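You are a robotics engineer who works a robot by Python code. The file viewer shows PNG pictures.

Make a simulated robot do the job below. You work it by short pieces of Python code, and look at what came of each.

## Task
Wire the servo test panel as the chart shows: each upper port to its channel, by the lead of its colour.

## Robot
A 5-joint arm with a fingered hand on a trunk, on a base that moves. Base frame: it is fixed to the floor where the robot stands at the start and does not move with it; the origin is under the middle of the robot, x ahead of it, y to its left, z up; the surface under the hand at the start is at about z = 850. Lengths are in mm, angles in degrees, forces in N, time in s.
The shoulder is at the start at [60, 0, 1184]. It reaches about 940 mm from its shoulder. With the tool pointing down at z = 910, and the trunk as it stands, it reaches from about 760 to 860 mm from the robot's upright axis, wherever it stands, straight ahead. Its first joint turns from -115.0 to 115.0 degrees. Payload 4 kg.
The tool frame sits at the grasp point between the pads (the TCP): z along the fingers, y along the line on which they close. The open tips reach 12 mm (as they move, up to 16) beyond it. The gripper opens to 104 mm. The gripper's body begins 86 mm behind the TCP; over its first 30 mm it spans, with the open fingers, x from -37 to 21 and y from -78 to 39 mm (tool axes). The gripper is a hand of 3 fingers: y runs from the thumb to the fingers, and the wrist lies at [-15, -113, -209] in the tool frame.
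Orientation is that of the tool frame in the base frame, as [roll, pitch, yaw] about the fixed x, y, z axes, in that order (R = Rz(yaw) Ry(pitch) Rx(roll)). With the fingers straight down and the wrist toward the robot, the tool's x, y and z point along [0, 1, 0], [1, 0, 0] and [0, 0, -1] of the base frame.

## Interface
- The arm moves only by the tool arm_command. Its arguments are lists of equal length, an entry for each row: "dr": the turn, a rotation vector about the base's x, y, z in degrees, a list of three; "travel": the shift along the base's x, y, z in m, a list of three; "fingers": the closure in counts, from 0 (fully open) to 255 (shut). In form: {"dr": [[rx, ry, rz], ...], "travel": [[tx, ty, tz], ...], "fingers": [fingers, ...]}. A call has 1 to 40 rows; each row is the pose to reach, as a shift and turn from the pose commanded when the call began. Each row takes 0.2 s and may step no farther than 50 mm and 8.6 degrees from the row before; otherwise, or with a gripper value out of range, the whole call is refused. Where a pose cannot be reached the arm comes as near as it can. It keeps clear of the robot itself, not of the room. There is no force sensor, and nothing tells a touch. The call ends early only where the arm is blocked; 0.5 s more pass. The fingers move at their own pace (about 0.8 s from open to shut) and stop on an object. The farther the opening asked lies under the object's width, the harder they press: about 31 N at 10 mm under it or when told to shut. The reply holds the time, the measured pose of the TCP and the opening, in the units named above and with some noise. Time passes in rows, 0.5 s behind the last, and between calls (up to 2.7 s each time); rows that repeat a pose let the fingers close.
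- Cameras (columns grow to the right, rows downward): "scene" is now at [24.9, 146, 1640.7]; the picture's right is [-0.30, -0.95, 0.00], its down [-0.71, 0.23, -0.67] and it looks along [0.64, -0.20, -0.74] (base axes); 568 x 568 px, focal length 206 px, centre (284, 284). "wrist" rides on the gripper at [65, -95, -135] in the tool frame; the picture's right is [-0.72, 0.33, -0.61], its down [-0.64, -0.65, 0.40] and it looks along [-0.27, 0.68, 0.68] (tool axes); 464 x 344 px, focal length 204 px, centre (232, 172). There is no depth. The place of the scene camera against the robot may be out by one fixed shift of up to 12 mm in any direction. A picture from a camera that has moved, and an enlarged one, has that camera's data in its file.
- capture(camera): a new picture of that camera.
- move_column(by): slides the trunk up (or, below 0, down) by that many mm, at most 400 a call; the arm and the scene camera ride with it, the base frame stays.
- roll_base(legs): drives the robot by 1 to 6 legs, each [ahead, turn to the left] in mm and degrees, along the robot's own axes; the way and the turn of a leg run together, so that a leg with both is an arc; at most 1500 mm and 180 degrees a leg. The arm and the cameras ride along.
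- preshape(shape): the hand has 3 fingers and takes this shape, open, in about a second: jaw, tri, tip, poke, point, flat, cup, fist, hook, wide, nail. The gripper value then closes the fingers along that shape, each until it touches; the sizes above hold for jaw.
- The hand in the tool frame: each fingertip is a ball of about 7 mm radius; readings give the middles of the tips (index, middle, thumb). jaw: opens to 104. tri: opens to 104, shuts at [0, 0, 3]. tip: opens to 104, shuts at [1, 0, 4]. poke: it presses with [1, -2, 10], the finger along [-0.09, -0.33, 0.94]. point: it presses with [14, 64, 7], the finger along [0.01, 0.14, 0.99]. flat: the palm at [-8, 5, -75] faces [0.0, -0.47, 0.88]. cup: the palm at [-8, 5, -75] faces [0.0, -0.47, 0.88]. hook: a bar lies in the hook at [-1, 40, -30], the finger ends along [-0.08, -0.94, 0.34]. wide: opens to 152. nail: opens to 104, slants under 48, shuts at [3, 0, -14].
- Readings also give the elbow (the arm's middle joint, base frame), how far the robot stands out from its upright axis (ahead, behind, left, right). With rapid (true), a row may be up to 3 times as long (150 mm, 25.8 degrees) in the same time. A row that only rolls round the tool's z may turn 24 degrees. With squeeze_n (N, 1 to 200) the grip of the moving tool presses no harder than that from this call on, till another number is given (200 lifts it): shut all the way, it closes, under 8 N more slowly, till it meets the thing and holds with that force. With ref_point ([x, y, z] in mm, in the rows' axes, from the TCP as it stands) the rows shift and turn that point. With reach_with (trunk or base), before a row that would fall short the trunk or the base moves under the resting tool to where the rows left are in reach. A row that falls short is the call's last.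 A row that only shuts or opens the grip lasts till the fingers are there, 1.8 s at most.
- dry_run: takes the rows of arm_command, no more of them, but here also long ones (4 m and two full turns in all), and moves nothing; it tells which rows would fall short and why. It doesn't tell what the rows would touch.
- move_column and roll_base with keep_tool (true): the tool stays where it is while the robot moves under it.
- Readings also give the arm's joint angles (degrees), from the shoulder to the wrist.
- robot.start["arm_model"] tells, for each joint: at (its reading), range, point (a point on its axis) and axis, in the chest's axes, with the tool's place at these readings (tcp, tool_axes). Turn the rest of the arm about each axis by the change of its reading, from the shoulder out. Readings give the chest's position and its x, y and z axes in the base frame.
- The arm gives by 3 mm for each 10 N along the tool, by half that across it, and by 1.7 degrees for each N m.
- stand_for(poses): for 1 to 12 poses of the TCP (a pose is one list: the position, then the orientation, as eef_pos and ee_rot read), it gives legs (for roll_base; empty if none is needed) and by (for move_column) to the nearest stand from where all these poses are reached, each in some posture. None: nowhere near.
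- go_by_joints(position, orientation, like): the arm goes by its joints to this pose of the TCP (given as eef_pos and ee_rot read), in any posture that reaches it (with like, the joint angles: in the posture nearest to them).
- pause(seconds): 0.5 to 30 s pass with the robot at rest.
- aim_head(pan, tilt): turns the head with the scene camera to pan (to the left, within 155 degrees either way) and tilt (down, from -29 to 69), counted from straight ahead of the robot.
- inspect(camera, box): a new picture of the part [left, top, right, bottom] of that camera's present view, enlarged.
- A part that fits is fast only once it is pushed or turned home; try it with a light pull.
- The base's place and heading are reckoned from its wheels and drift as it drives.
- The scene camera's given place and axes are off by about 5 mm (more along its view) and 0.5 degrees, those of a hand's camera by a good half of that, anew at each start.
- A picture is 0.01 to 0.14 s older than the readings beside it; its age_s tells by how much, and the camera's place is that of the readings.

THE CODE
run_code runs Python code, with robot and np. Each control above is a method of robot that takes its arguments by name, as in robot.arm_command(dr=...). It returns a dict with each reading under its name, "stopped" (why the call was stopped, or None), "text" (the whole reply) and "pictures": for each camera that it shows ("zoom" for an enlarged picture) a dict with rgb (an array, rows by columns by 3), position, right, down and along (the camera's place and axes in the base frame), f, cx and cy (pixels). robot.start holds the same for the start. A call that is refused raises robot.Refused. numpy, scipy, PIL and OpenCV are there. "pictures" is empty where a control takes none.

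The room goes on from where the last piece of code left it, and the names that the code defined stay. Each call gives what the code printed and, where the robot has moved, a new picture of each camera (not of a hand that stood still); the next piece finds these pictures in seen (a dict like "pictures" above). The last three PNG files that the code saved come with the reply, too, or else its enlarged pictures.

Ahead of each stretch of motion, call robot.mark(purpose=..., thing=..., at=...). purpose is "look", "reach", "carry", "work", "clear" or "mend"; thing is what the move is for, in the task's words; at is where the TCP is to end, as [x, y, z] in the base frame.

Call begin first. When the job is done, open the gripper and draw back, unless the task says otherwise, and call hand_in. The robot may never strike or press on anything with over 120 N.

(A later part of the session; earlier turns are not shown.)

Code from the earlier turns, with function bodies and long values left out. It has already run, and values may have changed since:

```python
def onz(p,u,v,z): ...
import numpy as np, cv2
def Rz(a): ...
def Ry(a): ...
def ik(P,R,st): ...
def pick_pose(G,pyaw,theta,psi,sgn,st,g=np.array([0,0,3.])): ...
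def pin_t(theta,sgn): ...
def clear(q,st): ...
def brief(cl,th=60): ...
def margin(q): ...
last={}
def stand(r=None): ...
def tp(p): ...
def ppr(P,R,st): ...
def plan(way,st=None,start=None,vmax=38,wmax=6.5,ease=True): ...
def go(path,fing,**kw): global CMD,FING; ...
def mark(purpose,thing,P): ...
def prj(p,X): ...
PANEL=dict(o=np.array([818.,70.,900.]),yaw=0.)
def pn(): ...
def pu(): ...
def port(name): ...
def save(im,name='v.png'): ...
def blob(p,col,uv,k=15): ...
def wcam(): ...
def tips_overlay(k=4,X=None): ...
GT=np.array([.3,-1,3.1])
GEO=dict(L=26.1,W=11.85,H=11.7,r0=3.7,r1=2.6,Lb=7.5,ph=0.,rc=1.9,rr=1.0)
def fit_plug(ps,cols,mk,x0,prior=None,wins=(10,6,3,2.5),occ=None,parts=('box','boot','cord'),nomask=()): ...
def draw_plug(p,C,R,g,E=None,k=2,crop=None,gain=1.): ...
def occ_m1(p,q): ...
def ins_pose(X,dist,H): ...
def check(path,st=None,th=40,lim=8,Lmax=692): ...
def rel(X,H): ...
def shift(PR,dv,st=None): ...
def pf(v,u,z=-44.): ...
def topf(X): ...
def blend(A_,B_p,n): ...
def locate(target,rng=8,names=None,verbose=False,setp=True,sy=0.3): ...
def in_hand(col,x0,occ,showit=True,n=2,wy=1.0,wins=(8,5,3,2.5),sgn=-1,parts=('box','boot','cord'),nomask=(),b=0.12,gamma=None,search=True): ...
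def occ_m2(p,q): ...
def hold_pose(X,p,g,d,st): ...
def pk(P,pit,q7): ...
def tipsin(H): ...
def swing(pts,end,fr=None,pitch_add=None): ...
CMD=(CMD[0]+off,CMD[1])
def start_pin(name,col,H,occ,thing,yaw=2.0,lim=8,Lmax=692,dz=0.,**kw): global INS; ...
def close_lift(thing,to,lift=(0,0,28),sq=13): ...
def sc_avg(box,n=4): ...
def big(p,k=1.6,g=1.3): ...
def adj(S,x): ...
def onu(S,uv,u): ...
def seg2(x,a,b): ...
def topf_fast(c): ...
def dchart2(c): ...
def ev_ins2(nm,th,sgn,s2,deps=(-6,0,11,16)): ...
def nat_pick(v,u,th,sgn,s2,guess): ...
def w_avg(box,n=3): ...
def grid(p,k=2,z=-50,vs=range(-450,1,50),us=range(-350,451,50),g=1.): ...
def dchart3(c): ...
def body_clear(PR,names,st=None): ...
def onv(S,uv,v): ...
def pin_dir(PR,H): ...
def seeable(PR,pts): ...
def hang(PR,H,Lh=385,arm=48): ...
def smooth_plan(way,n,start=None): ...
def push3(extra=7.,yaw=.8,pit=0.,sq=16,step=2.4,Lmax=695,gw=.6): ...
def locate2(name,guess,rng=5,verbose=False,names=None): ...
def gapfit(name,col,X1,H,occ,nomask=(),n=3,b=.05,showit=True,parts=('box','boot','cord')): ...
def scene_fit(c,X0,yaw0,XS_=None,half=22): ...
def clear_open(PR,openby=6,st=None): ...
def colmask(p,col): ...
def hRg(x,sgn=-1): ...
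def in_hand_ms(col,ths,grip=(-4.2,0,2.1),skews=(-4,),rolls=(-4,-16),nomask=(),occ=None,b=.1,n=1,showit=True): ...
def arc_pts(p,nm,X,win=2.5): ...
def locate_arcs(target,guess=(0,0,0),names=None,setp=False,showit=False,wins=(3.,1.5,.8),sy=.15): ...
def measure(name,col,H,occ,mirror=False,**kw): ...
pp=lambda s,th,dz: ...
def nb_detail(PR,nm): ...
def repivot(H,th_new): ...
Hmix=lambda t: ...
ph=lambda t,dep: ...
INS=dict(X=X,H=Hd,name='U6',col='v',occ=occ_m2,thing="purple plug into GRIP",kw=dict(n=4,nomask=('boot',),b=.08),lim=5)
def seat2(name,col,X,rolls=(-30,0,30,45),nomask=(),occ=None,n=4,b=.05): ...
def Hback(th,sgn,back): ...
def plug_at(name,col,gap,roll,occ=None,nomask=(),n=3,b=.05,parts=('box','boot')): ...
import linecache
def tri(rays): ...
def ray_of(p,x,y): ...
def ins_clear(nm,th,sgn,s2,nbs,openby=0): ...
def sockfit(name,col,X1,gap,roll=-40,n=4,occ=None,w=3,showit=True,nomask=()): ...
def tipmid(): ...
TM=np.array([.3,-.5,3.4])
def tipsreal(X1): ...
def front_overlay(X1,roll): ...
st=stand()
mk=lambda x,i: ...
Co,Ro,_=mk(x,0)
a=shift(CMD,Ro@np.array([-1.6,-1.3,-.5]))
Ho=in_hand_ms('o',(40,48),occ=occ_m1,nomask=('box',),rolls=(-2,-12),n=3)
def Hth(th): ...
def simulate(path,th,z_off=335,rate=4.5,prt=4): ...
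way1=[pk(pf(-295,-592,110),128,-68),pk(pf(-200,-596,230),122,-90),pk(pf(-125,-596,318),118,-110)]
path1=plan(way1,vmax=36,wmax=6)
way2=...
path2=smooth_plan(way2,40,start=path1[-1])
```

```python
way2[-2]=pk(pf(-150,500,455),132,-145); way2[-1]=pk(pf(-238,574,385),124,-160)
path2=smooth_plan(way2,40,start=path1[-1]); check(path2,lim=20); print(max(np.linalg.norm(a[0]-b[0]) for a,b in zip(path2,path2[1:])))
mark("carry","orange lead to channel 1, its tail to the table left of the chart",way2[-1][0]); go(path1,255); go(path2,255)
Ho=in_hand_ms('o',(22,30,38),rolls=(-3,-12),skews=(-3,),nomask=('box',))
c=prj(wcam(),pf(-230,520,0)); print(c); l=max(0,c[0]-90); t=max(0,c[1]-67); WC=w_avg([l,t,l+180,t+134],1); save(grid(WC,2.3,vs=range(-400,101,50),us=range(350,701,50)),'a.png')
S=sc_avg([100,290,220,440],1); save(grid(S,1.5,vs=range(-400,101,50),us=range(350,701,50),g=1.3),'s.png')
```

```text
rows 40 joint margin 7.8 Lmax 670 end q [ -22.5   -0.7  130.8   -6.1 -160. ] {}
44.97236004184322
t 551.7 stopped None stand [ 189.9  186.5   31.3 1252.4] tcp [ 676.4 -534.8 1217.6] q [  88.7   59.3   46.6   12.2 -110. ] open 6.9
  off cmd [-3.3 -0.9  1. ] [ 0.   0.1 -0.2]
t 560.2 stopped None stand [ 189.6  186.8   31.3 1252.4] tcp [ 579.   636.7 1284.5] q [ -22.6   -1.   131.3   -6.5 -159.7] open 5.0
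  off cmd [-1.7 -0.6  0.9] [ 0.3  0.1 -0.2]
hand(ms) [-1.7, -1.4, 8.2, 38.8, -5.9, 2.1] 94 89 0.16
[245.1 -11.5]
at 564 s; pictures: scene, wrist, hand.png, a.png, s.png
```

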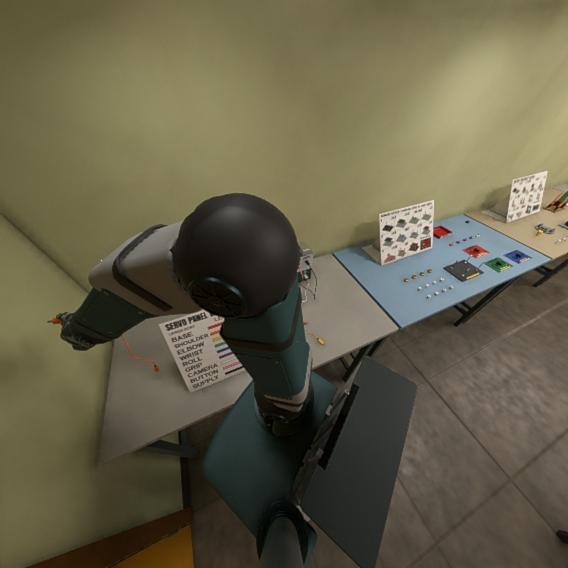

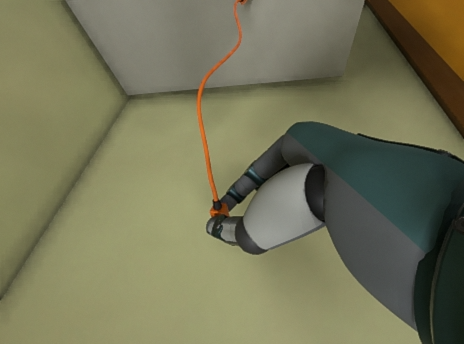

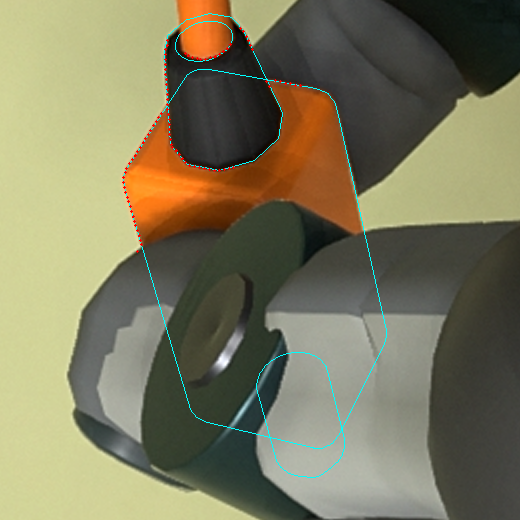

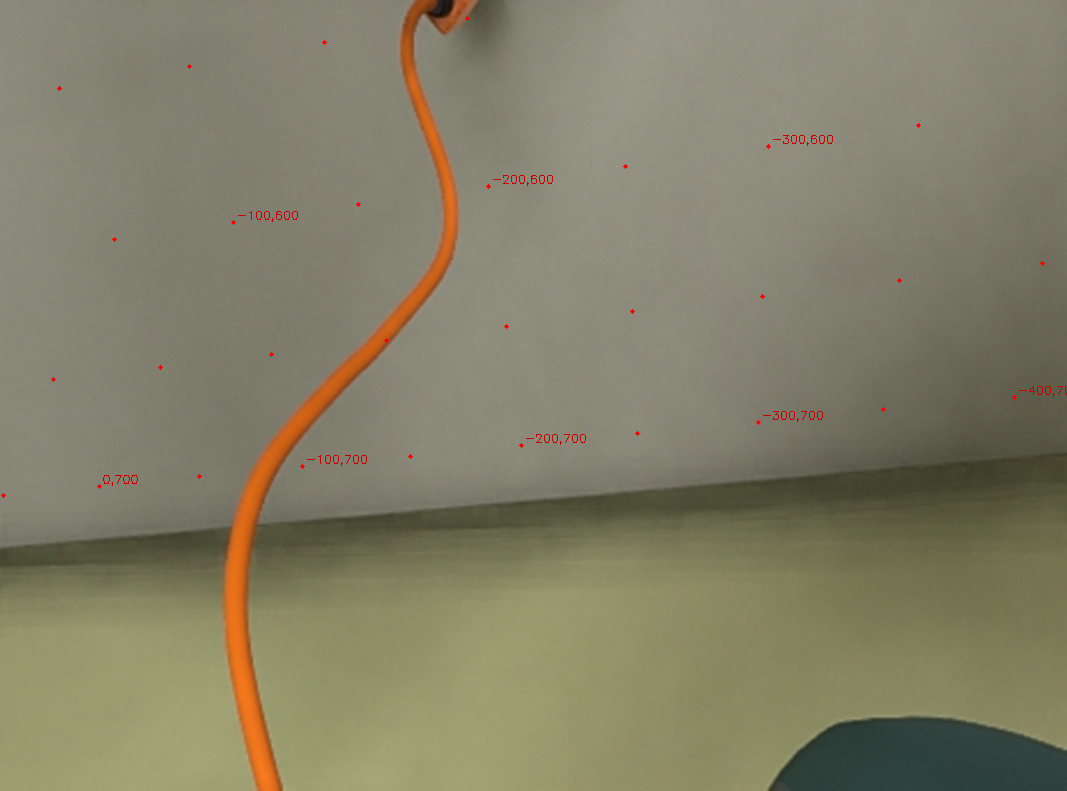

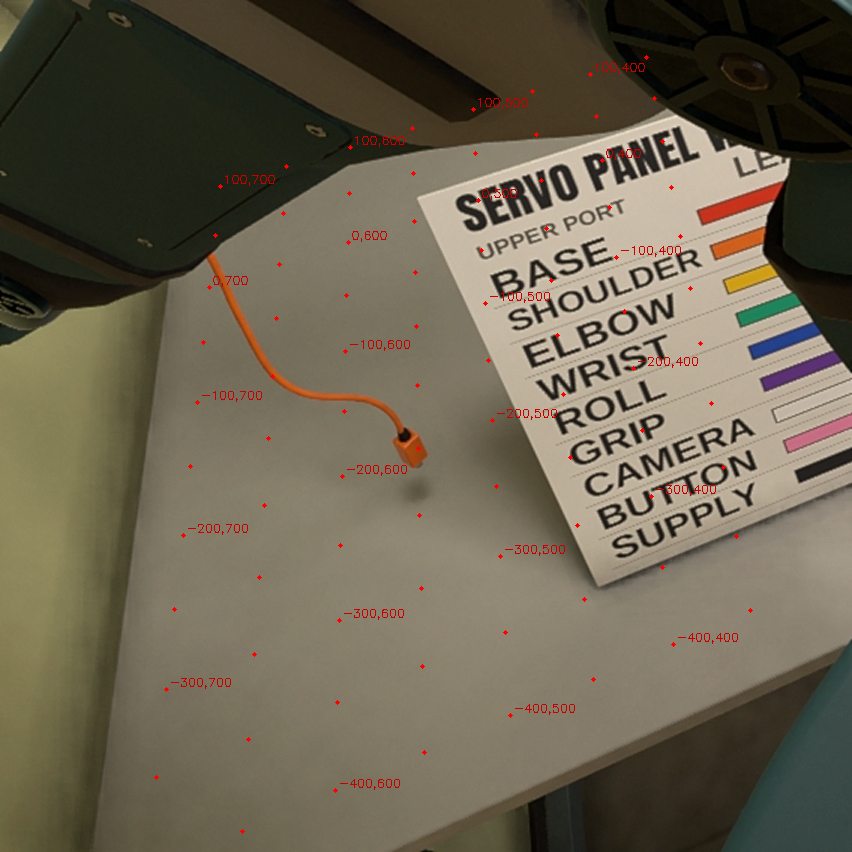

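```python
w_=pk(pf(-198,572,378),153,-110); print(pin_dir(w_,Ho),topf(hang(w_,Ho)))
path=smooth_plan([w_],12); check(path,lim=20)
mark("carry","orange lead to channel 1, its tail to the table left of the chart",w_[0]); go(path,255)
Ho=in_hand_ms('o',(30,37),rolls=(0,-8),skews=(-3,),nomask=('box',))
```

```text
(42, 1, np.float64(0.77)) [-253.7  520.4   13.5]
rows 12 joint margin 13.0 Lmax 514 end q [ -20.2   12.9   97.4   42.8 -110. ] {}
t 566.9 stopped None stand [ 189.8  187.1   31.3 1252.4] tcp [ 618.9  635.2 1276.2] q [ -20.3   12.5   97.9   42.5 -109.8] open 6.7
  off cmd [-1.8  0.3 -0.4] [ 0.1 -0.1 -0.1]
hand(ms) [-3.4, -1.2, 7.6, 29.8, -2.9, -3.9] 84 81 0.11
at 567 s; pictures: scene, wrist, hand.png
```

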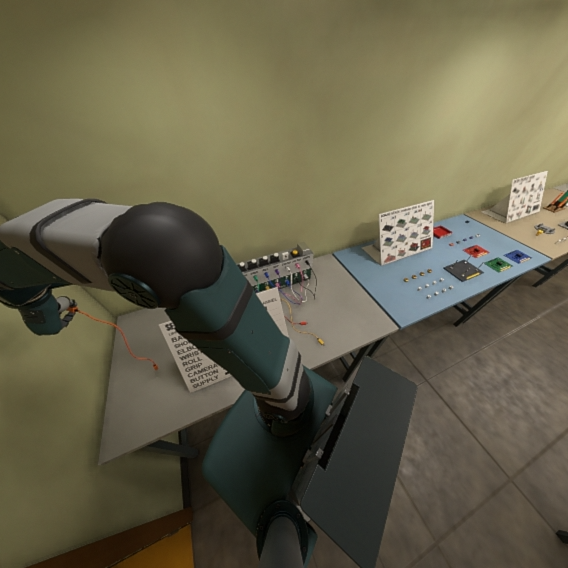

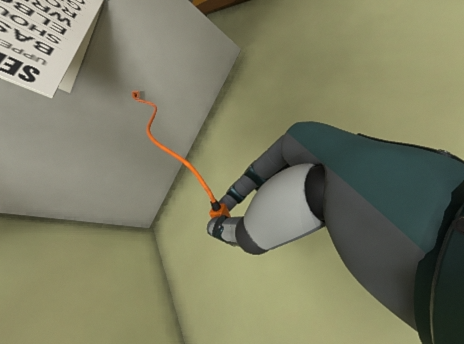

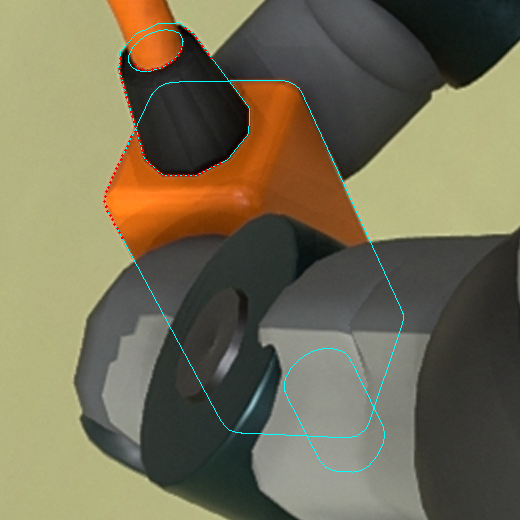

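```python
Xt=tri([ray_of(tp(seen['wrist']),137,95),ray_of(tp(seen['scene']),156,367)]); Tt=topf(Xt); print(Tt)
dv,du=np.clip(np.array([-240,528])-Tt[:2],-25,25)
way=[pk(pf(-198+dv,572+du,322),153,-110),pk(pf(-166+dv,550+du,290),154,-109),pk(pf(-126+dv*.6,506+du*.6,260),155,-107),pk(pf(-88,430,232),156,-104),pk(pf(-66,335,200),157,-101)]
path=plan(way,vmax=23,wmax=5); check(path,lim=20)
mark("carry","orange lead to channel 1, its tail to the table left of the chart",way[-1][0]); go(path,255)
Ho=in_hand_ms('o',(18,24,30),rolls=(-3,),skews=(-3,),nomask=('box',),n=2); tipsin(Ho)
S=sc_avg([100,290,220,440],2); save(grid(S,1.5,vs=range(-400,101,50),us=range(350,701,50),g=1.3),'s.png')
```

```text
[-218.6  535.3    5.2]
rows 19 joint margin 30.2 Lmax 506 end q [   8.1   25.   110.3   21.7 -101. ] {}
t 571.6 stopped None stand [ 189.6  186.9   31.3 1252.4] tcp [ 747.6  395.1 1098.5] q [   8.    24.7  110.8   21.4 -100.5] open 6.3
  off cmd [-2.3 -1.2 -0.1] [ 0.3  0.  -0.5]
hand(ms) [-3.1, -1.2, 7.9, 29.1, -4.9, -2.3] 97 95 0.11
tips in plug frame [array([-6.1, 10.6,  1.3]), array([ -5.4, -11.7,   1.6])]
at 572 s; pictures: scene, wrist, hand.png, s.png
```

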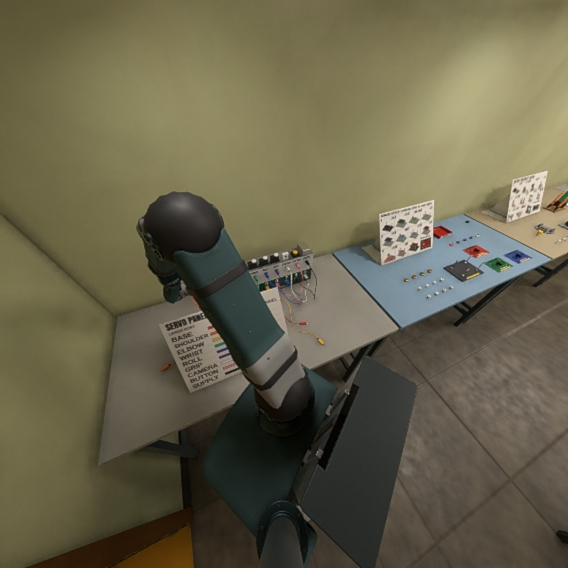

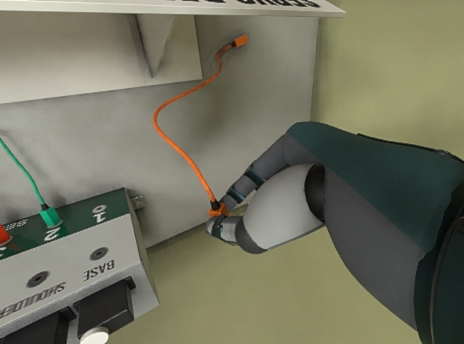

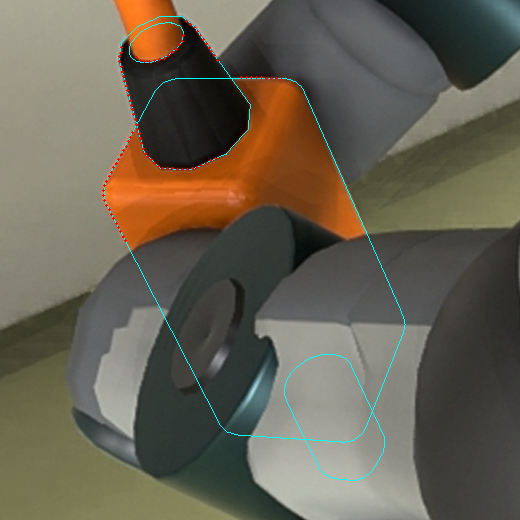

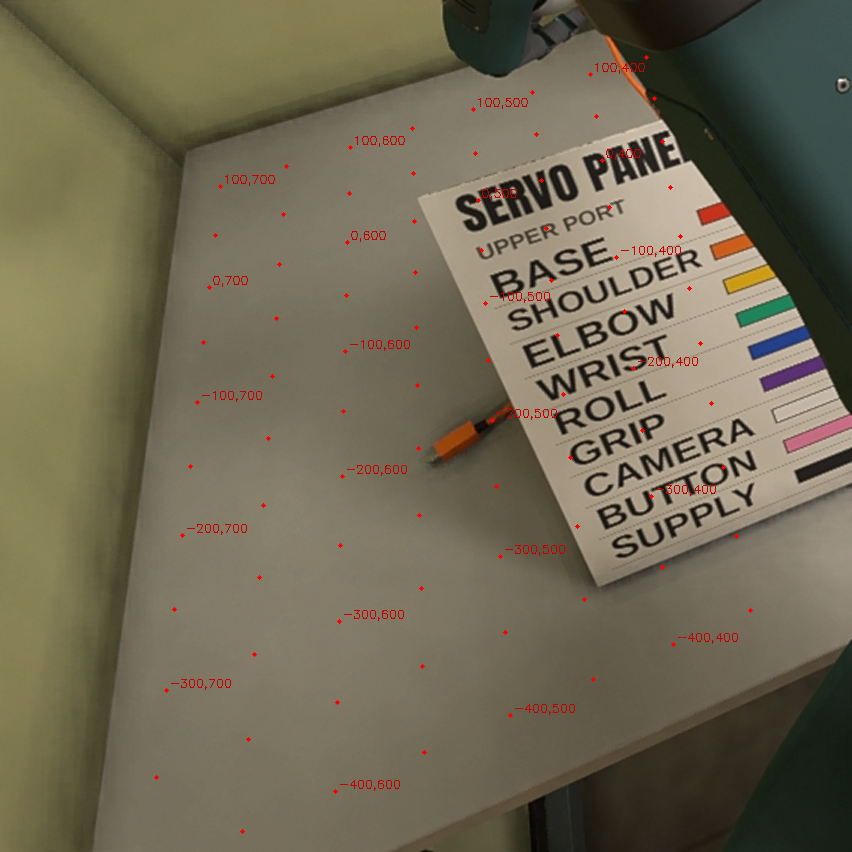

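```python
X=locate('L1',rng=10,verbose=False); print(PANEL['o'],PANEL['yaw'])
end=ins_pose(X,11,Ho); above=ins_pose(X+pu()*14+[0,0,62],15,Ho)
way=swing([pf(-52,278,140)],above,fr=[.55],pitch_add=[3])+[above,end]
path=plan(way,vmax=24,wmax=5); check(path,lim=6)
print([brief(clear(ik(*p_,st)[0],st),30) for p_ in path[-6:]])
```

```text
locate L1 L1U1U2 [814.84, 278.37, 900.3, -0.21, 0.08, -0.52] moved [0.36, -2.16, 1.71] sd [0.18, 0.11, 0.26] res 0.1
[812.2  58.4 900.3] -0.6886001253447954
rows 12 joint margin 37.2 Lmax 480 end q [  20.4   50.8  105.5    3.7 -100.1] {'chart': (8, 'cam'), 'panel': (38, 'thumb')}
[{'chart': (13, 'cam')}, {'chart': (8, 'cam')}, {'chart': (17, 'cam')}, {'chart': (28, 'cam')}, {'chart': (28, 'fore')}, {'chart': (23, 'fore')}]
at 572 s; pictures: 2975_zoom.png, 2976_zoom.png, 2977_zoom.png
```

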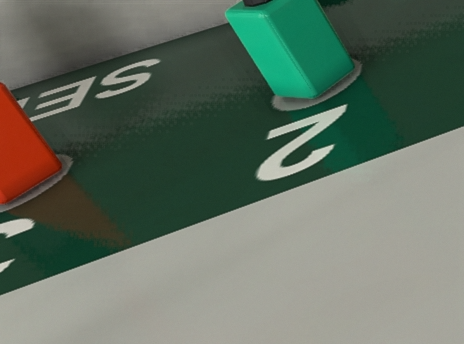

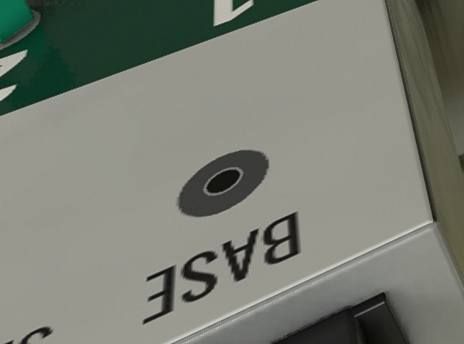

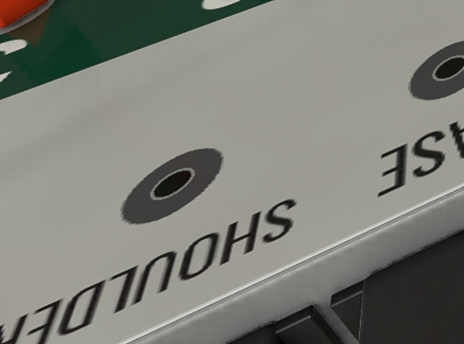

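```python
i2,x2=seat2('L2','g',port('L2'),rolls=(-48,))
way=swing([pf(-52,278,140),above[0]+pn()*2,ins_pose(X+pu()*3+[0,0,22],12,Ho)[0]],end,fr=[.55,.95,1],pitch_add=[6,7,2.5])+[end]
path=plan(way,vmax=24,wmax=5); check(path,lim=14)
mark("carry","orange plug to channel 1",end[0]); go(path,255)
X=locate_arcs('L1',(0,0,0),setp=True)
Ho=in_hand('o',Ho['x'],occ_m2,n=4,b=.1); rel(port('L1'),Ho); tipsin(Ho)
S=sc_avg([130,320,210,420],2); save(grid(S,1.3,vs=range(-400,101,50),us=range(350,701,50),g=1.3),'s.png')
```

```text
seat L2 g gap -0.03 [-0.1, 0.0, -0.8, -0.0, -50.9] 197 195 0.19
rows 12 joint margin 37.5 Lmax 493 end q [  20.4   50.8  105.5    3.7 -100.1] {'chart': (23, 'fore'), 'panel': (37, 'thumb')}
t 574.4 stopped None stand [ 189.7  186.9   31.3 1252.4] tcp [771.1 280.4 904. ] q [ 20.5  50.5 105.9   3.5 -99.9] open 7.5
  off cmd [-3.2 -2.3 -0.2] [ 0.   0.1 -0.3]
arcs L1 {'L1': 49, 'L2': 66, 'L3': 55, 'U1': 43} [814.77, 279.57, 899.7, -0.09, -0.04, -0.65] moved [-0.06, 1.2, -0.6] sd [0.17, 0.05, 0.14] inl 183/213
hand [-3.47, -1.07, 7.87, 30.47, -2.46, -2.42] 84 80 0.13 tip [-23.28, -2.06, 19.52] ym -1.3
tip rel socket [-10.61, -0.55, -0.36] dir err [1.1, -2.6]
tips in plug frame [array([-6. , 10.7,  1. ]), array([ -5.1, -12.4,   2. ])]
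at 574 s; pictures: scene, wrist, hand.png, s.png
```

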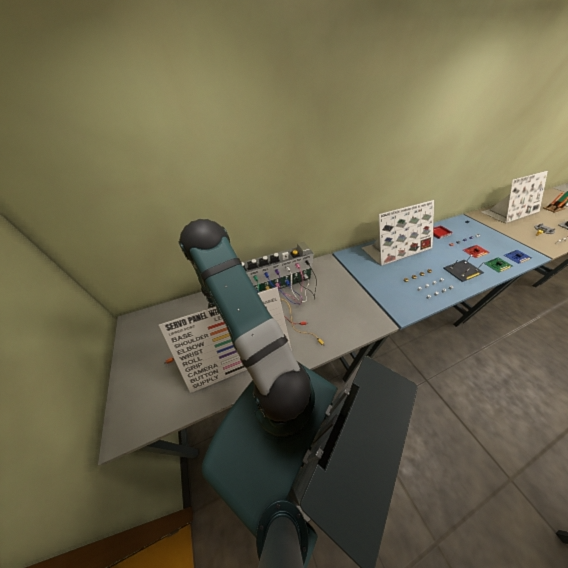

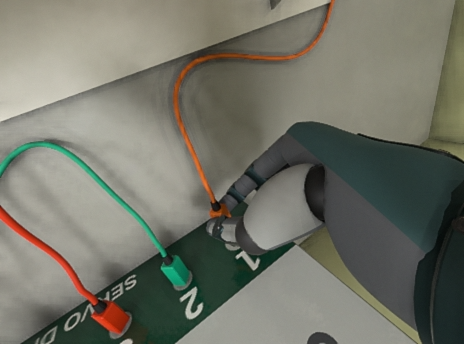

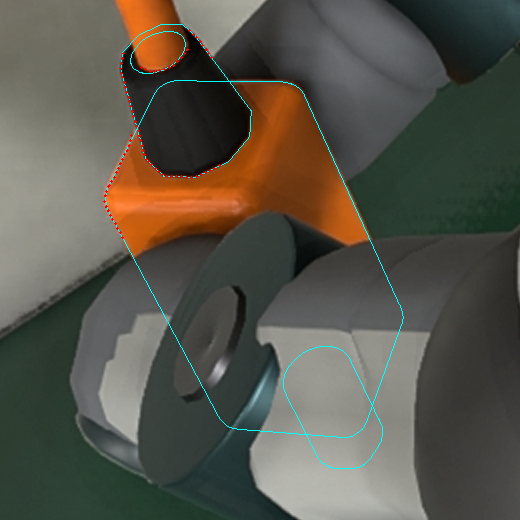

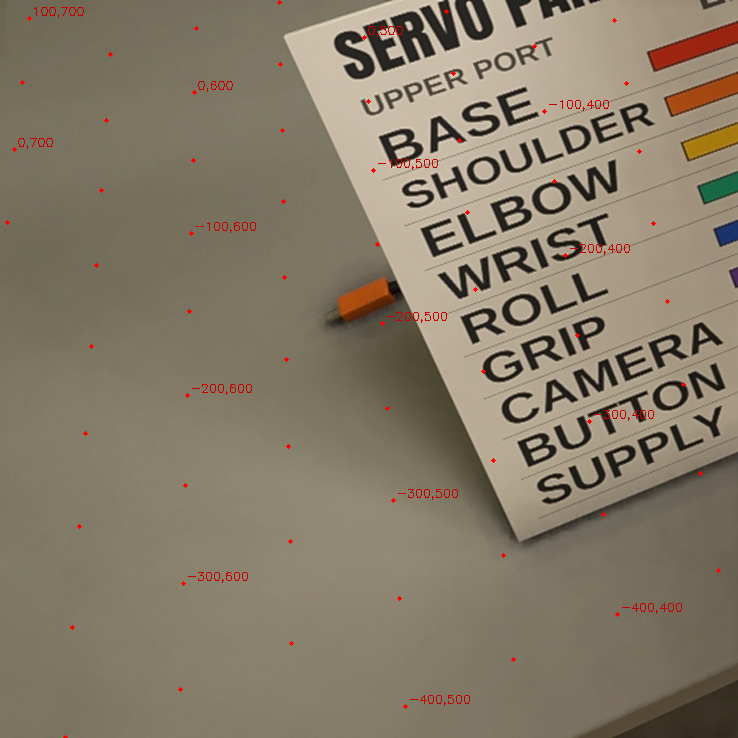

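```python
def scene_fit2(c,X0,yaw0,half=22,parts=('box',),occ=None):
    F=tp(seen['scene']); uv=prj(F,X0); p=sc_avg([*(uv-half),*(uv+half)],3); zt=PANEL['o'][2]-50
    mk=lambda x,i:(np.array([x[0],x[1],zt+6.3]),Rz(x[2]),GEO)
    X1=onz(p,*blob(p,c,prj(p,X0),15),zt+6); best=None
    for dy in (0,-20,20):
        x,inf=fit_plug([p],c,mk,[X1[0],X1[1],yaw0+dy],parts=parts,wins=(12,6,3,2.5),occ=occ)
        if best is None or inf['inl']>best[1]['inl']: best=(x,inf)
    x,inf=best; print(c,topf(mk(x,0)[0]),round(x[2]-PANEL['yaw'],1),inf['n'],inf['inl'])
    return topf(mk(x,0)[0])[:2],x[2]-PANEL['yaw'],draw_plug(p,*mk(x,0),inf['E'][0],k=1)
ot=scene_fit2('o',pf(-185,503),98); save(ot[2],'v.png')
def search_pick(pos,stands,ths=(10,16,22,28,34,40,46),psis=(-12,-6,0,6,12),sgns=(-1,1),mmax=16,top=6):
    (v,u),yw=pos
    for s2 in stands:
        res=[]
        for sgn in sgns:
            for th in ths:
                for psi in psis:
                    try: P,R,m=pick_pose(pf(v,u,-41),yw+PANEL['yaw'],th,psi,sgn,s2,GT)
                    except Exception: continue
                    q,o,L=ik(P,R,s2); c=clear(q,s2); c.pop('table'); k=min(c,key=lambda k:c[k][0])
                    if abs(m)<mmax and L<690 and margin(q)>2: res.append((c[k][0],sgn,th,psi,round(m),round(L),k,c[k][1]))
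        res.sort(reverse=True); print(s2,res[:top])
search_pick(ot[:2],[(190,187,31,1252),(190,300,70,1252),(190,380,88,1252),(190,450,88,1252),(190,520,88,1252),(190,50,31,1252)],top=4)
```

```text
o [-185.9  505.3  -43.7] 96.0 99 99
(190, 187, 31, 1252) [(-22, 1, 28, 12, -8, 439, 'chart', 'fore'), (-22, 1, 22, 6, 3, 440, 'chart', 'flange'), (-25, 1, 28, 6, -3, 432, 'chart', 'flange'), (-25, 1, 16, 6, 10, 450, 'chart', 'fore')]
(190, 300, 70, 1252) [(-21, 1, 10, 12, 0, 425, 'chart', 'fore'), (-22, 1, 16, 12, -10, 414, 'chart', 'flange'), (-22, 1, 10, 6, 3, 410, 'chart', 'flange'), (-30, 1, 16, 6, -6, 402, 'chart', 'flange')]
(190, 380, 88, 1252) [(-11, 1, 10, 12, -11, 413, 'chart', 'flange'), (-17, 1, 10, 6, -8, 398, 'chart', 'flange'), (-20, 1, 10, 0, -5, 385, 'chart', 'flange'), (-21, 1, 10, -6, -4, 374, 'chart', 'flange')]
(190, 450, 88, 1252) [(49, -1, 10, -6, 14, 611, 'chart', 'fore'), (48, -1, 10, 0, 16, 587, 'chart', 'fore'), (43, -1, 10, -12, 13, 635, 'chart', 'fore'), (-5, 1, 10, -12, -11, 356, 'chart', 'flange')]
(190, 520, 88, 1252) [(46, -1, 10, 0, 7, 584, 'chart', 'fore'), (46, -1, 10, -6, 5, 608, 'chart', 'fore'), (42, -1, 10, -12, 4, 632, 'chart', 'fore'), (41, -1, 16, 0, 13, 591, 'chart', 'fore')]
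(190, 50, 31, 1252) [(-29, 1, 28, -12, 16, 502, 'chart', 'fore'), (-31, 1, 34, -6, 9, 502, 'chart', 'fore'), (-31, 1, 34, -12, 11, 499, 'chart', 'fore'), (-31, 1, 28, -6, 14, 507, 'chart', 'fore')]
at 574 s; pictures: v.png
```

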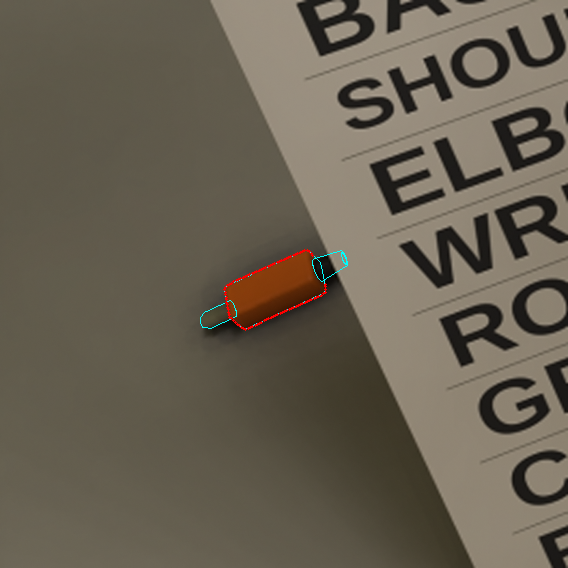

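```python
(v,u),yw=ot[:2]
for s2 in (stand(),(190,260,88,1252),(190,340,88,1252),(190,380,88,1252)):
    print(np.round(s2))
    for th in (-40,-30,-20,-10,0,10,20):
        o=[]
        for psi in (-8,0,8):
            try: P,R,m=pick_pose(pf(v,u,-41),yw+PANEL['yaw']+(0 if th<0 else 25),th,psi,-1,s2,GT)
            except Exception: o.append('none'); continue
            q,oo,L=ik(P,R,s2); c=clear(q,s2); t_=c.pop('table'); k=min(c,key=lambda k:c[k][0])
            o.append('mis %3.0f L%.0f m%.0f %s%s tb%s'%(m+(0 if th<0 else 25),L,margin(q),k,c[k],t_[0]))
        print('  ',th,' | '.join(o))
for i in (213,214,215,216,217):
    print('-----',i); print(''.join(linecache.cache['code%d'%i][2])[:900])
```

```text
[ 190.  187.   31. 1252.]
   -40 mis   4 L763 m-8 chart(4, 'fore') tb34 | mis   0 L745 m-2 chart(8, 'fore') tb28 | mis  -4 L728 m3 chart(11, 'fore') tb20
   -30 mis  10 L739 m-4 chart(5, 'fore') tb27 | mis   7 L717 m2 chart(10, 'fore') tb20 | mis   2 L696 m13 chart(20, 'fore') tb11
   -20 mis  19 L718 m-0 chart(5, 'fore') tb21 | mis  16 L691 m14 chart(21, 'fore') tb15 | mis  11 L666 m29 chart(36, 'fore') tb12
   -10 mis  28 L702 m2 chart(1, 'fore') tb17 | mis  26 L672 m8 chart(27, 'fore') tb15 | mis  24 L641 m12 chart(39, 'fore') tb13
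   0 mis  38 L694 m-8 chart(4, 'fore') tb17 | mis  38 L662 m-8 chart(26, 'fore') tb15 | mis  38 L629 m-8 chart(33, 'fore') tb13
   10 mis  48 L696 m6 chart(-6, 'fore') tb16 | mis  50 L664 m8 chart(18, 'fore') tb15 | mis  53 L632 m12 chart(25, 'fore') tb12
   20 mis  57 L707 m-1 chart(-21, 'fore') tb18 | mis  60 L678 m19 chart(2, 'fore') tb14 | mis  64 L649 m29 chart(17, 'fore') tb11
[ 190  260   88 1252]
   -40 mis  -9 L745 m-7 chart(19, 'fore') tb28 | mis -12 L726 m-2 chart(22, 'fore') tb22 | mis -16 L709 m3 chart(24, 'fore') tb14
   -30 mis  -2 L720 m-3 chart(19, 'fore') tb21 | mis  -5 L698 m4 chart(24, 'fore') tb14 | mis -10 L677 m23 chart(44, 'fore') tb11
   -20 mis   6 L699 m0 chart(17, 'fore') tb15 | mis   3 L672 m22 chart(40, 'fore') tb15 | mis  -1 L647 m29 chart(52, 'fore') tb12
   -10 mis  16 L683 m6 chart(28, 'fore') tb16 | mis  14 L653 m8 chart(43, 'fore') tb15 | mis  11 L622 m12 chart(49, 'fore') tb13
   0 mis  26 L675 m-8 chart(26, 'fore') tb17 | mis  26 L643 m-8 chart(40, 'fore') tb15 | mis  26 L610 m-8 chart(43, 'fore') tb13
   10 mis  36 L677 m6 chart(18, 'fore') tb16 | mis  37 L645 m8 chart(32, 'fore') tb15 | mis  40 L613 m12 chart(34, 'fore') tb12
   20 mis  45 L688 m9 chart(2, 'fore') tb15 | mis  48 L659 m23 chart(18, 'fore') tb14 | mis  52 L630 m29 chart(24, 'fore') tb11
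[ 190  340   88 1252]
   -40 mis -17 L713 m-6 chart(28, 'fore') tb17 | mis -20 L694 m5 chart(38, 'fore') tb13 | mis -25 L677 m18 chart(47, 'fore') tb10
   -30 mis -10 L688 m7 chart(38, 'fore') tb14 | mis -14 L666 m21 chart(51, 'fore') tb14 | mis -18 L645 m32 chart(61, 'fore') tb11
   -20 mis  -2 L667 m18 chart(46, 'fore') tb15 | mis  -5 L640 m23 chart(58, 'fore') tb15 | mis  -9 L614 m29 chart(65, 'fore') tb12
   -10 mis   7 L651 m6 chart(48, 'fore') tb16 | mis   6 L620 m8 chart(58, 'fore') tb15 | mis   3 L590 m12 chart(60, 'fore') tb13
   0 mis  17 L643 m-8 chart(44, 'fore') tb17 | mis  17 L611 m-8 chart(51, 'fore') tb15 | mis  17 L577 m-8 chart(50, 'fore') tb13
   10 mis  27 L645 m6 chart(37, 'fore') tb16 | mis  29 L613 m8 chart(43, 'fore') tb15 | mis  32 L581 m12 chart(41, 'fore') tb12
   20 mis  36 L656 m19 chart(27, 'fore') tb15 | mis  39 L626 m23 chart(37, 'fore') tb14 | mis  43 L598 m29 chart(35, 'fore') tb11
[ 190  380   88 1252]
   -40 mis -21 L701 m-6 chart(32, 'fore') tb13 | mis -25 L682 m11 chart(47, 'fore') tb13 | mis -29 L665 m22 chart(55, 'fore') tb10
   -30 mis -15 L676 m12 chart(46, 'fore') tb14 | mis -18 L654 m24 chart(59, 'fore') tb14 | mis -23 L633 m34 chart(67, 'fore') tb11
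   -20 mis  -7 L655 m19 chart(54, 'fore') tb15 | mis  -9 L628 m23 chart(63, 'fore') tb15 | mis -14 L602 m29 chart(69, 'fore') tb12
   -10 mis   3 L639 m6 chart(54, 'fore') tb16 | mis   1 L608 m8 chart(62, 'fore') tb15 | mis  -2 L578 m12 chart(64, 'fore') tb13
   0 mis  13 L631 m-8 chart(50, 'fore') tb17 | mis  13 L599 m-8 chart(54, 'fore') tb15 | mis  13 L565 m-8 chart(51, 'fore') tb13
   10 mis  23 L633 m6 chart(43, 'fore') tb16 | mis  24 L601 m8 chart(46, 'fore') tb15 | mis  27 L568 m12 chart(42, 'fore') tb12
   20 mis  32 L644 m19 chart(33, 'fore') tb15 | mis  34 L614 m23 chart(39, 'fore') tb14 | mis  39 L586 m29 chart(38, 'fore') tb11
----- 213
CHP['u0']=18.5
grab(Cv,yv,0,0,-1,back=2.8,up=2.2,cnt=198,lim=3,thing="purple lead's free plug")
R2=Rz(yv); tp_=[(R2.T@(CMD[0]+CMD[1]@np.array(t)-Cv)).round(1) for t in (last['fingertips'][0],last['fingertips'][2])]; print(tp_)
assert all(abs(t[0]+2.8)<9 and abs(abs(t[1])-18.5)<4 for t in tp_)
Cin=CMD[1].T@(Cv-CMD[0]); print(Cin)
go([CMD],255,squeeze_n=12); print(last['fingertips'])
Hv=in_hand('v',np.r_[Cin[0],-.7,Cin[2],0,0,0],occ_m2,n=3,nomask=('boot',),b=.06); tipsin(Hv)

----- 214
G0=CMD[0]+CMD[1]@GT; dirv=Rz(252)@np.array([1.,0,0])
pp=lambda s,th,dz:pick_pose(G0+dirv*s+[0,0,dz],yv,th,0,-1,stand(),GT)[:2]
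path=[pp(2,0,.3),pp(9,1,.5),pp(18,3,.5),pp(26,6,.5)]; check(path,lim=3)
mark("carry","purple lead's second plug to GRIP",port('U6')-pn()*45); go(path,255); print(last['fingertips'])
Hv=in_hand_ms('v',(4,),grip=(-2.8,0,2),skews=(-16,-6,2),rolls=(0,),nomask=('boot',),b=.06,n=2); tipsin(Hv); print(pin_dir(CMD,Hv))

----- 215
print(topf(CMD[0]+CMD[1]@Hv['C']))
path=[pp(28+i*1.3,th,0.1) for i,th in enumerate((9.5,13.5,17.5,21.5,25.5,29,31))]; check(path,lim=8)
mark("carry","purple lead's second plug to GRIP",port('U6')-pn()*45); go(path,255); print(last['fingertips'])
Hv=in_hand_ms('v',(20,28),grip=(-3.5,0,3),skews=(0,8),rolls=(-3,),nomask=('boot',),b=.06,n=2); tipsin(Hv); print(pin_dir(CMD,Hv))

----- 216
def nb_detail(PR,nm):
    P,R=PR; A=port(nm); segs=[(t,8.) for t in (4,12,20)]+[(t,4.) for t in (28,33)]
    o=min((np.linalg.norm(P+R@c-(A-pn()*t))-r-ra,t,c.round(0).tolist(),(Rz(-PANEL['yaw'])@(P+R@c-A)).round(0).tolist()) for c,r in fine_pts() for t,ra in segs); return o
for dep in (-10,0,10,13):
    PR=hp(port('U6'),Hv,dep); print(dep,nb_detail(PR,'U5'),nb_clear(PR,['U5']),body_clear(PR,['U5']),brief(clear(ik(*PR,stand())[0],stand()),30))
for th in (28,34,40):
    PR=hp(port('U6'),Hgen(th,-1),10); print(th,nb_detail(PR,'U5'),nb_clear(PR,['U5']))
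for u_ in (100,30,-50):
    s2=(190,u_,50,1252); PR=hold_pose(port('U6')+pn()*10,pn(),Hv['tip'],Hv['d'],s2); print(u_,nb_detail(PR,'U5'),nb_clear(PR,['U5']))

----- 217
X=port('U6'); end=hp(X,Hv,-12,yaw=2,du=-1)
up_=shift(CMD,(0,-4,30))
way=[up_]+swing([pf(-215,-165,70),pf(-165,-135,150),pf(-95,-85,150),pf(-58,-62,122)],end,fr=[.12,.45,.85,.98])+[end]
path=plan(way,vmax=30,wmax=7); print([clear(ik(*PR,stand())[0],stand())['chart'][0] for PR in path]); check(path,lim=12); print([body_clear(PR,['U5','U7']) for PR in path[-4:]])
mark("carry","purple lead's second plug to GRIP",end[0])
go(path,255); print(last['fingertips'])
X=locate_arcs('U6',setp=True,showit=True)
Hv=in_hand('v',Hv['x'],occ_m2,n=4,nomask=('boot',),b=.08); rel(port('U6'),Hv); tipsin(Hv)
at 574 s; pictures: none, as the robot has not moved
```

```python
start_pin('L1','o',Ho,occ_m2,"orange plug into channel 1",yaw=.3,lim=5,n=4,b=.1)
```

```text
rows 2 joint margin 41.2 Lmax 496 end q [ 20.9  52.8 101.8   2.7 -99.8] {'chart': (20, 'fore'), 'panel': (14, 'thumb'), 'servos': (38, 'palm')}
t 576.1 stopped None stand [ 189.3  186.9   31.3 1252.4] tcp [787.2 283.2 901.8] q [ 20.7  51.8 104.3   1.3 -99.5] open 7.5
  off cmd [-4.1 -0.  -1.4] [ 0.1  0.1 -0.1]
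arcs L1 {'L1': 9, 'L2': 66, 'L3': 55, 'U1': 58} [816.01, 278.76, 900.4, -0.09, 0.02, -0.71] moved [1.24, -0.8, 0.7] sd [0.18, 0.05, 0.12] inl 161/188
hand [-1.83, -2.39, 6.41, 32.28, -0.22, -2.03] 96 94 0.16 tip [-21.27, -2.48, 18.69] ym -1.0
tip rel socket [3.13, 0.07, -0.63] dir err [1.0, -2.8]
  lag [ 1.2 -0.8  0.7] tips [0.9, 7.7, 4.1] [0.8, -10.3, 1.4]
at 576 s; pictures: scene, wrist, hand.png
```

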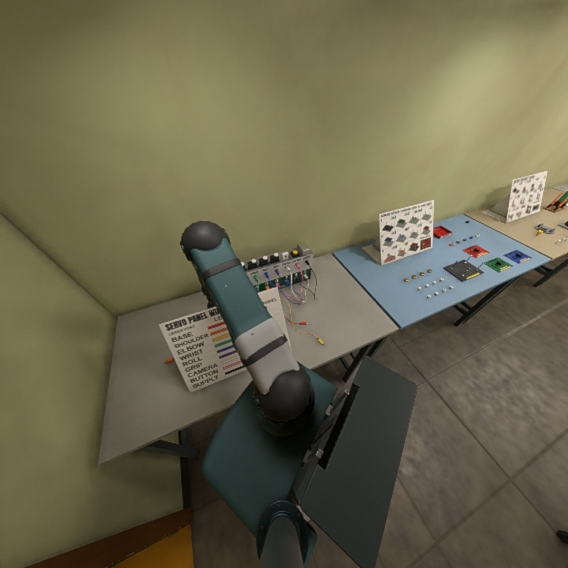

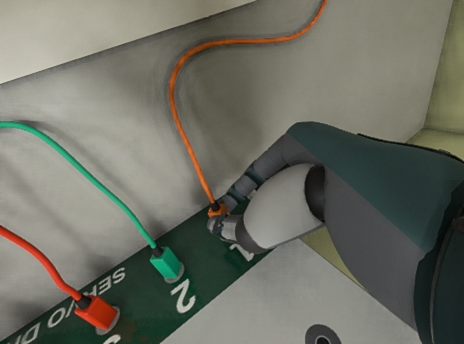

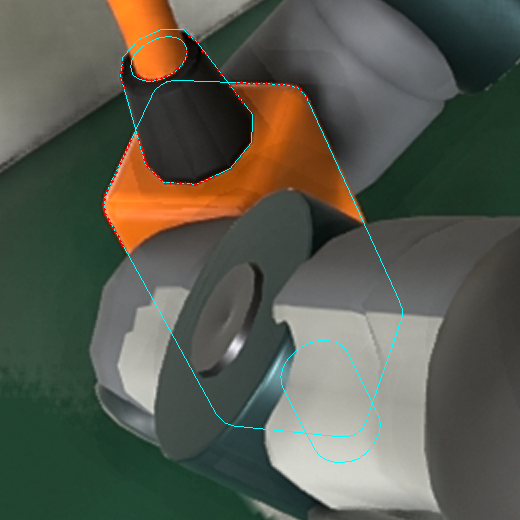

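```python
push3(extra=6,yaw=0.,sq=14,gw=.3); tipsin(INS['H'])
xs,Cs,Rs=sockfit('L1','o',INS['X1'],1,roll=-38,occ=occ_m2)
```

```text
rows 4 joint margin 41.4 Lmax 486 end q [ 20.9  52.5 104.1  -2.2 -98.7] {'chart': (16, 'fore'), 'panel': (17, 'finger')}
t 577.9 stopped None stand [ 188.3  186.7   31.3 1252.8] tcp [795.6 282.4 903.1] q [ 20.9  52.2 104.3  -2.2 -98.1] open 5.4
  off cmd [-7.3 -0.9  1.1] [ 0.2  0.  -0.4]
arcs L1 {'L1': 8, 'L2': 66, 'L3': 56, 'U1': 74} [818.86, 278.94, 898.06, -0.33, 0.02, -0.55] moved [4.08, -0.63, -1.64] sd [0.18, 0.04, 0.1] inl 175/204
hand [1.21, -1.32, 7.2, 35.25, 15.8, 10.0] 32 22 0.64 tip [-16.86, 4.94, 19.97] ym -1.1
tip rel socket [8.83, 3.49, -5.4] dir err [11.0, -11.7]
  lag [ 4.1 -0.6 -1.6] tips [9.9, 7.4, 4.0] [3.8, -10.2, 2.5]
tips in plug frame [array([-6.2, 10.2, -4.2]), array([-7.1, -6.7,  3.6])]
sockfit gap 5.15 lat [-0.1, 0.2] yaw 6.0 pitch(up) -1.0 roll -46.8 96 94 0.26 [[-3.4, 10.8, -0.1], [-0.4, -7.6, 0.9]]
at 578 s; pictures: scene, wrist, hand.png
```

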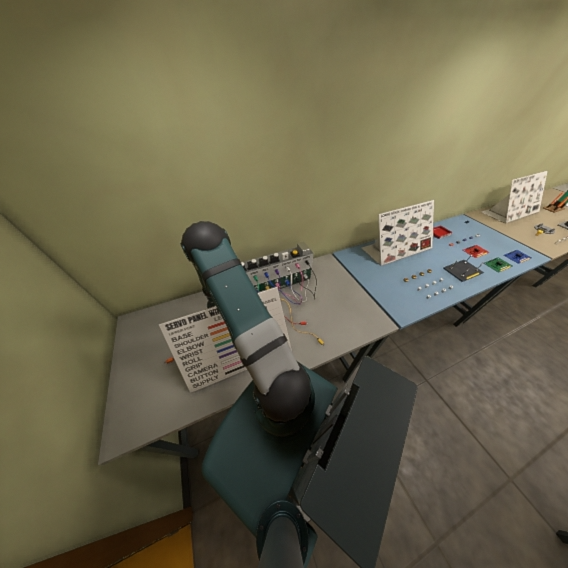

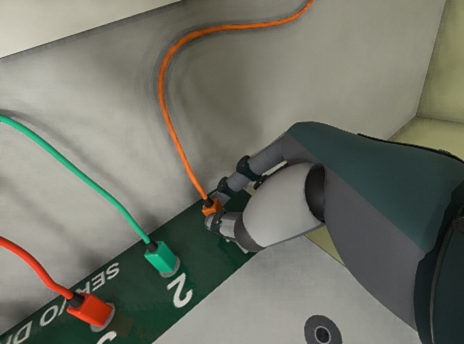

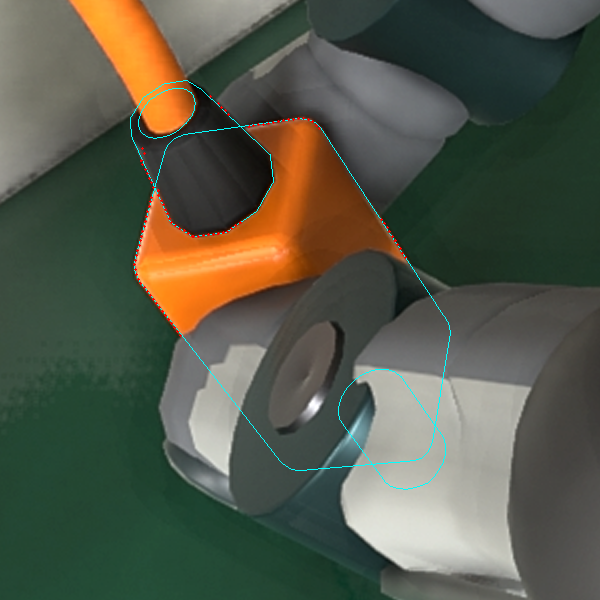

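```python
X0=port('L1').copy(); gap=5.0; dth=pin_t(25,-1)
Pb=X0+np.array([0,-1.0,0.])-pn()*(gap+26+7.0)-pu()*1.2
tgt=hold_pose(Pb,pn(),TM,dth,stand()); print(Rz(-PANEL['yaw'])@(tgt[0]-CMD[0]))
a=shift(CMD,-pn()*6.0+pu()*.8)
path=[shift(CMD,-pn()*3+pu()*.4),a]+blend(a,tgt,4); check(path); mark("mend","orange plug in channel 1",tgt[0]); go(path,[255,205,205,205,207,207],squeeze_n=8); print(last['fingertips'],last['chest axes'][2])
X1=locate_arcs('L1',(-.5,-.5,0)); xs,Cs,Rs=sockfit('L1','o',X1,5,roll=-46); print(tipsreal(X1))
save(tips_overlay(4),'tips.png')
```

```text
[-27.2  -3.5   0. ]
rows 6 joint margin 42.8 Lmax 489 end q [ 20.9  51.5 104.1   4.3 -93.8] {'chart': (19, 'fore'), 'panel': (15, 'thumb')}
t 579.5 stopped None stand [ 189.2  186.8   31.3 1252.9] tcp [774.1 279.1 902.7] q [ 20.8  50.8 105.3   3.4 -93.5] open 21.2
  off cmd [-1.6 -1.   0.7] [ 0.2 -0.3 -0.2]
[[0.1, 17.1, 4.0], [-8.7, -4.3, -48.1], [0.6, -16.6, 2.9]] [0.0, 0.0, 1.0]
arcs L1 {'L2': 65, 'L3': 29, 'U1': 66} [814.85, 278.24, 898.58, -0.12, 0.03, -0.69] moved [0.08, -1.32, -1.12] sd [0.21, 0.05, 0.13] inl 136/160
sockfit gap 4.71 lat [0.05, 0.08] yaw 2.6 pitch(up) -0.3 roll -44.9 70 67 0.08 [[-19.3, 17.4, 3.5], [-21.5, -16.0, -1.1]]
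[[-37.6, 13.2, -9.5], [-38.6, -13.8, 10.8]]
at 579 s; pictures: scene, wrist, hand.png, tips.png
```

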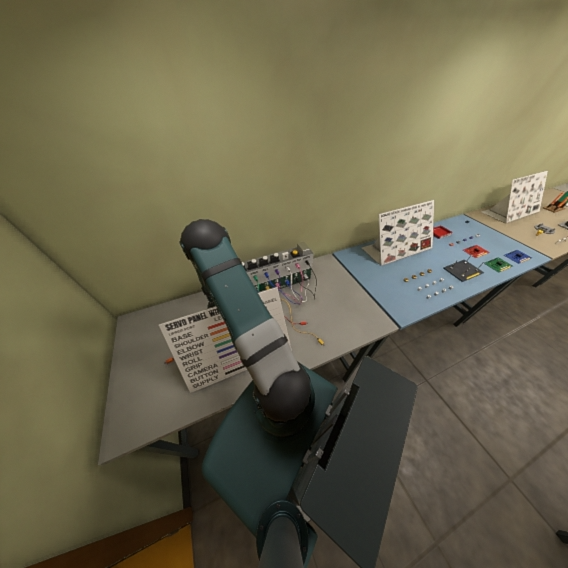

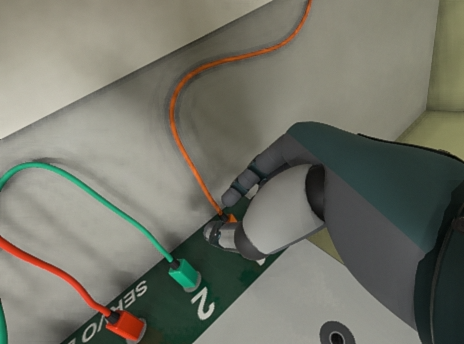

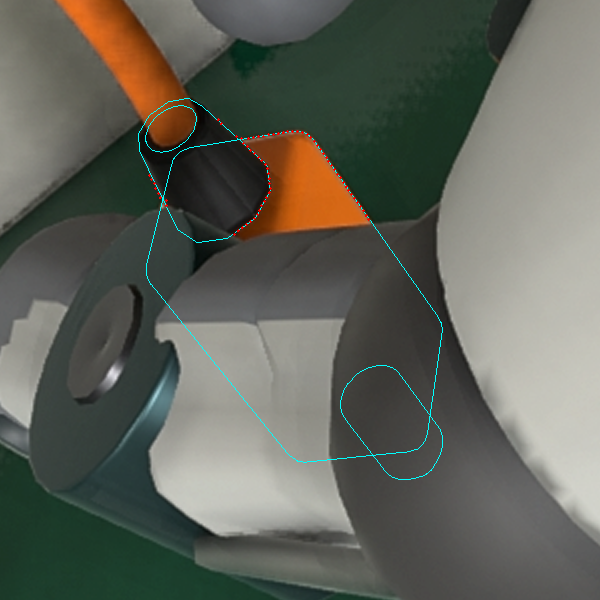

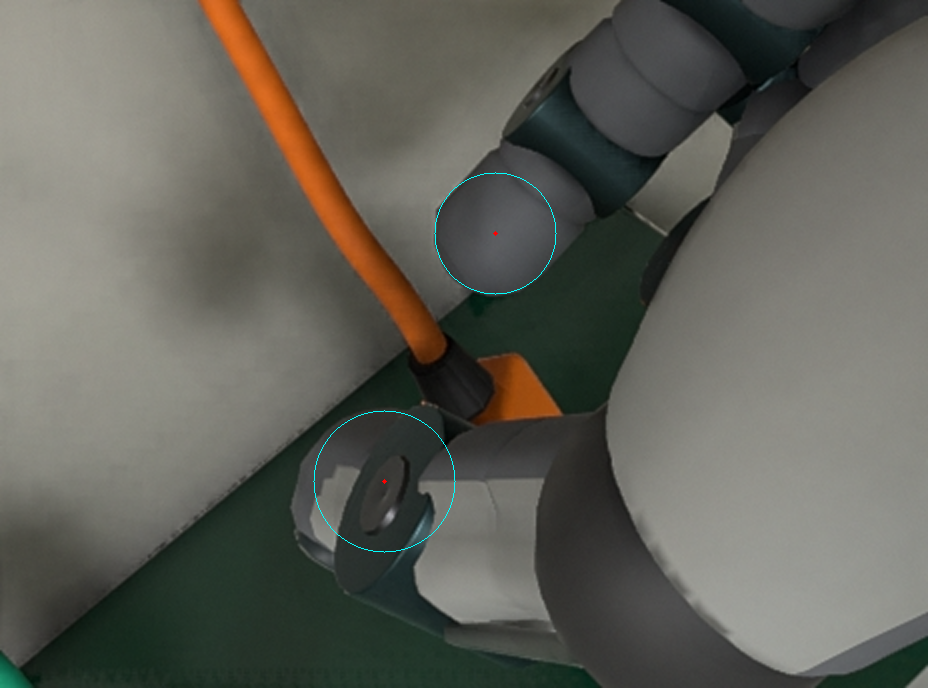

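```python
a=shift(CMD,pn()*.8+pu()*1.0+np.array([0,0,-.9]))
mark("work","orange plug into channel 1",shift(CMD,pn()*12)[0]); go([a],255,squeeze_n=10); print(last['fingertips'])
t=last['fingertips']; assert t[0][1]-t[2][1]<21
path=[shift(a,pn()*d+pu()*u_+np.array([0,0,z_])) for d,u_,z_ in ((2,0,0),(4,0,.1),(6,0,.2),(8,0,.3))]
go(path,255); print(last['fingertips'],last['chest axes'][2])
X1=locate_arcs('L1',(2.5,-1.3,-.5)); print(tipsreal(X1)); front_overlay(X1,-44)
```

```text
t 580.2 stopped None stand [ 189.1  186.8   31.3 1252.9] tcp [773.4 281.2 903.1] q [ 20.8  51.  105.2   3.3 -93.6] open 5.5
  off cmd [-3.   0.1  2. ] [ 0.2 -0.3 -0.3]
[[0.1, 9.4, 5.1], [-8.7, -4.3, -48.1], [0.0, -11.3, 2.7]]
t 581.5 stopped None stand [ 187.6  187.4   31.3 1252.9] tcp [777.7 279.8 901.9] q [ 20.9  51.7 103.4   5.1 -93.5] open 0.5
  off cmd [-6.8 -1.2  0.5] [-0.1  0.3 -0.3]
[[4.3, 5.3, 4.9], [-8.3, -5.5, -56.0], [2.6, -9.7, 3.3]] [-0.0009, 0.0004, 1.0]
arcs L1 {'L1': 30, 'L2': 61, 'L3': 31, 'U1': 67} [818.98, 279.18, 899.23, -0.11, -0.01, -0.67] moved [4.21, -0.39, -0.47] sd [0.16, 0.05, 0.12] inl 167/189
[[-36.4, 2.1, -6.0], [-35.5, -8.8, 4.5]]
at 581 s; pictures: scene, wrist, a.png
```

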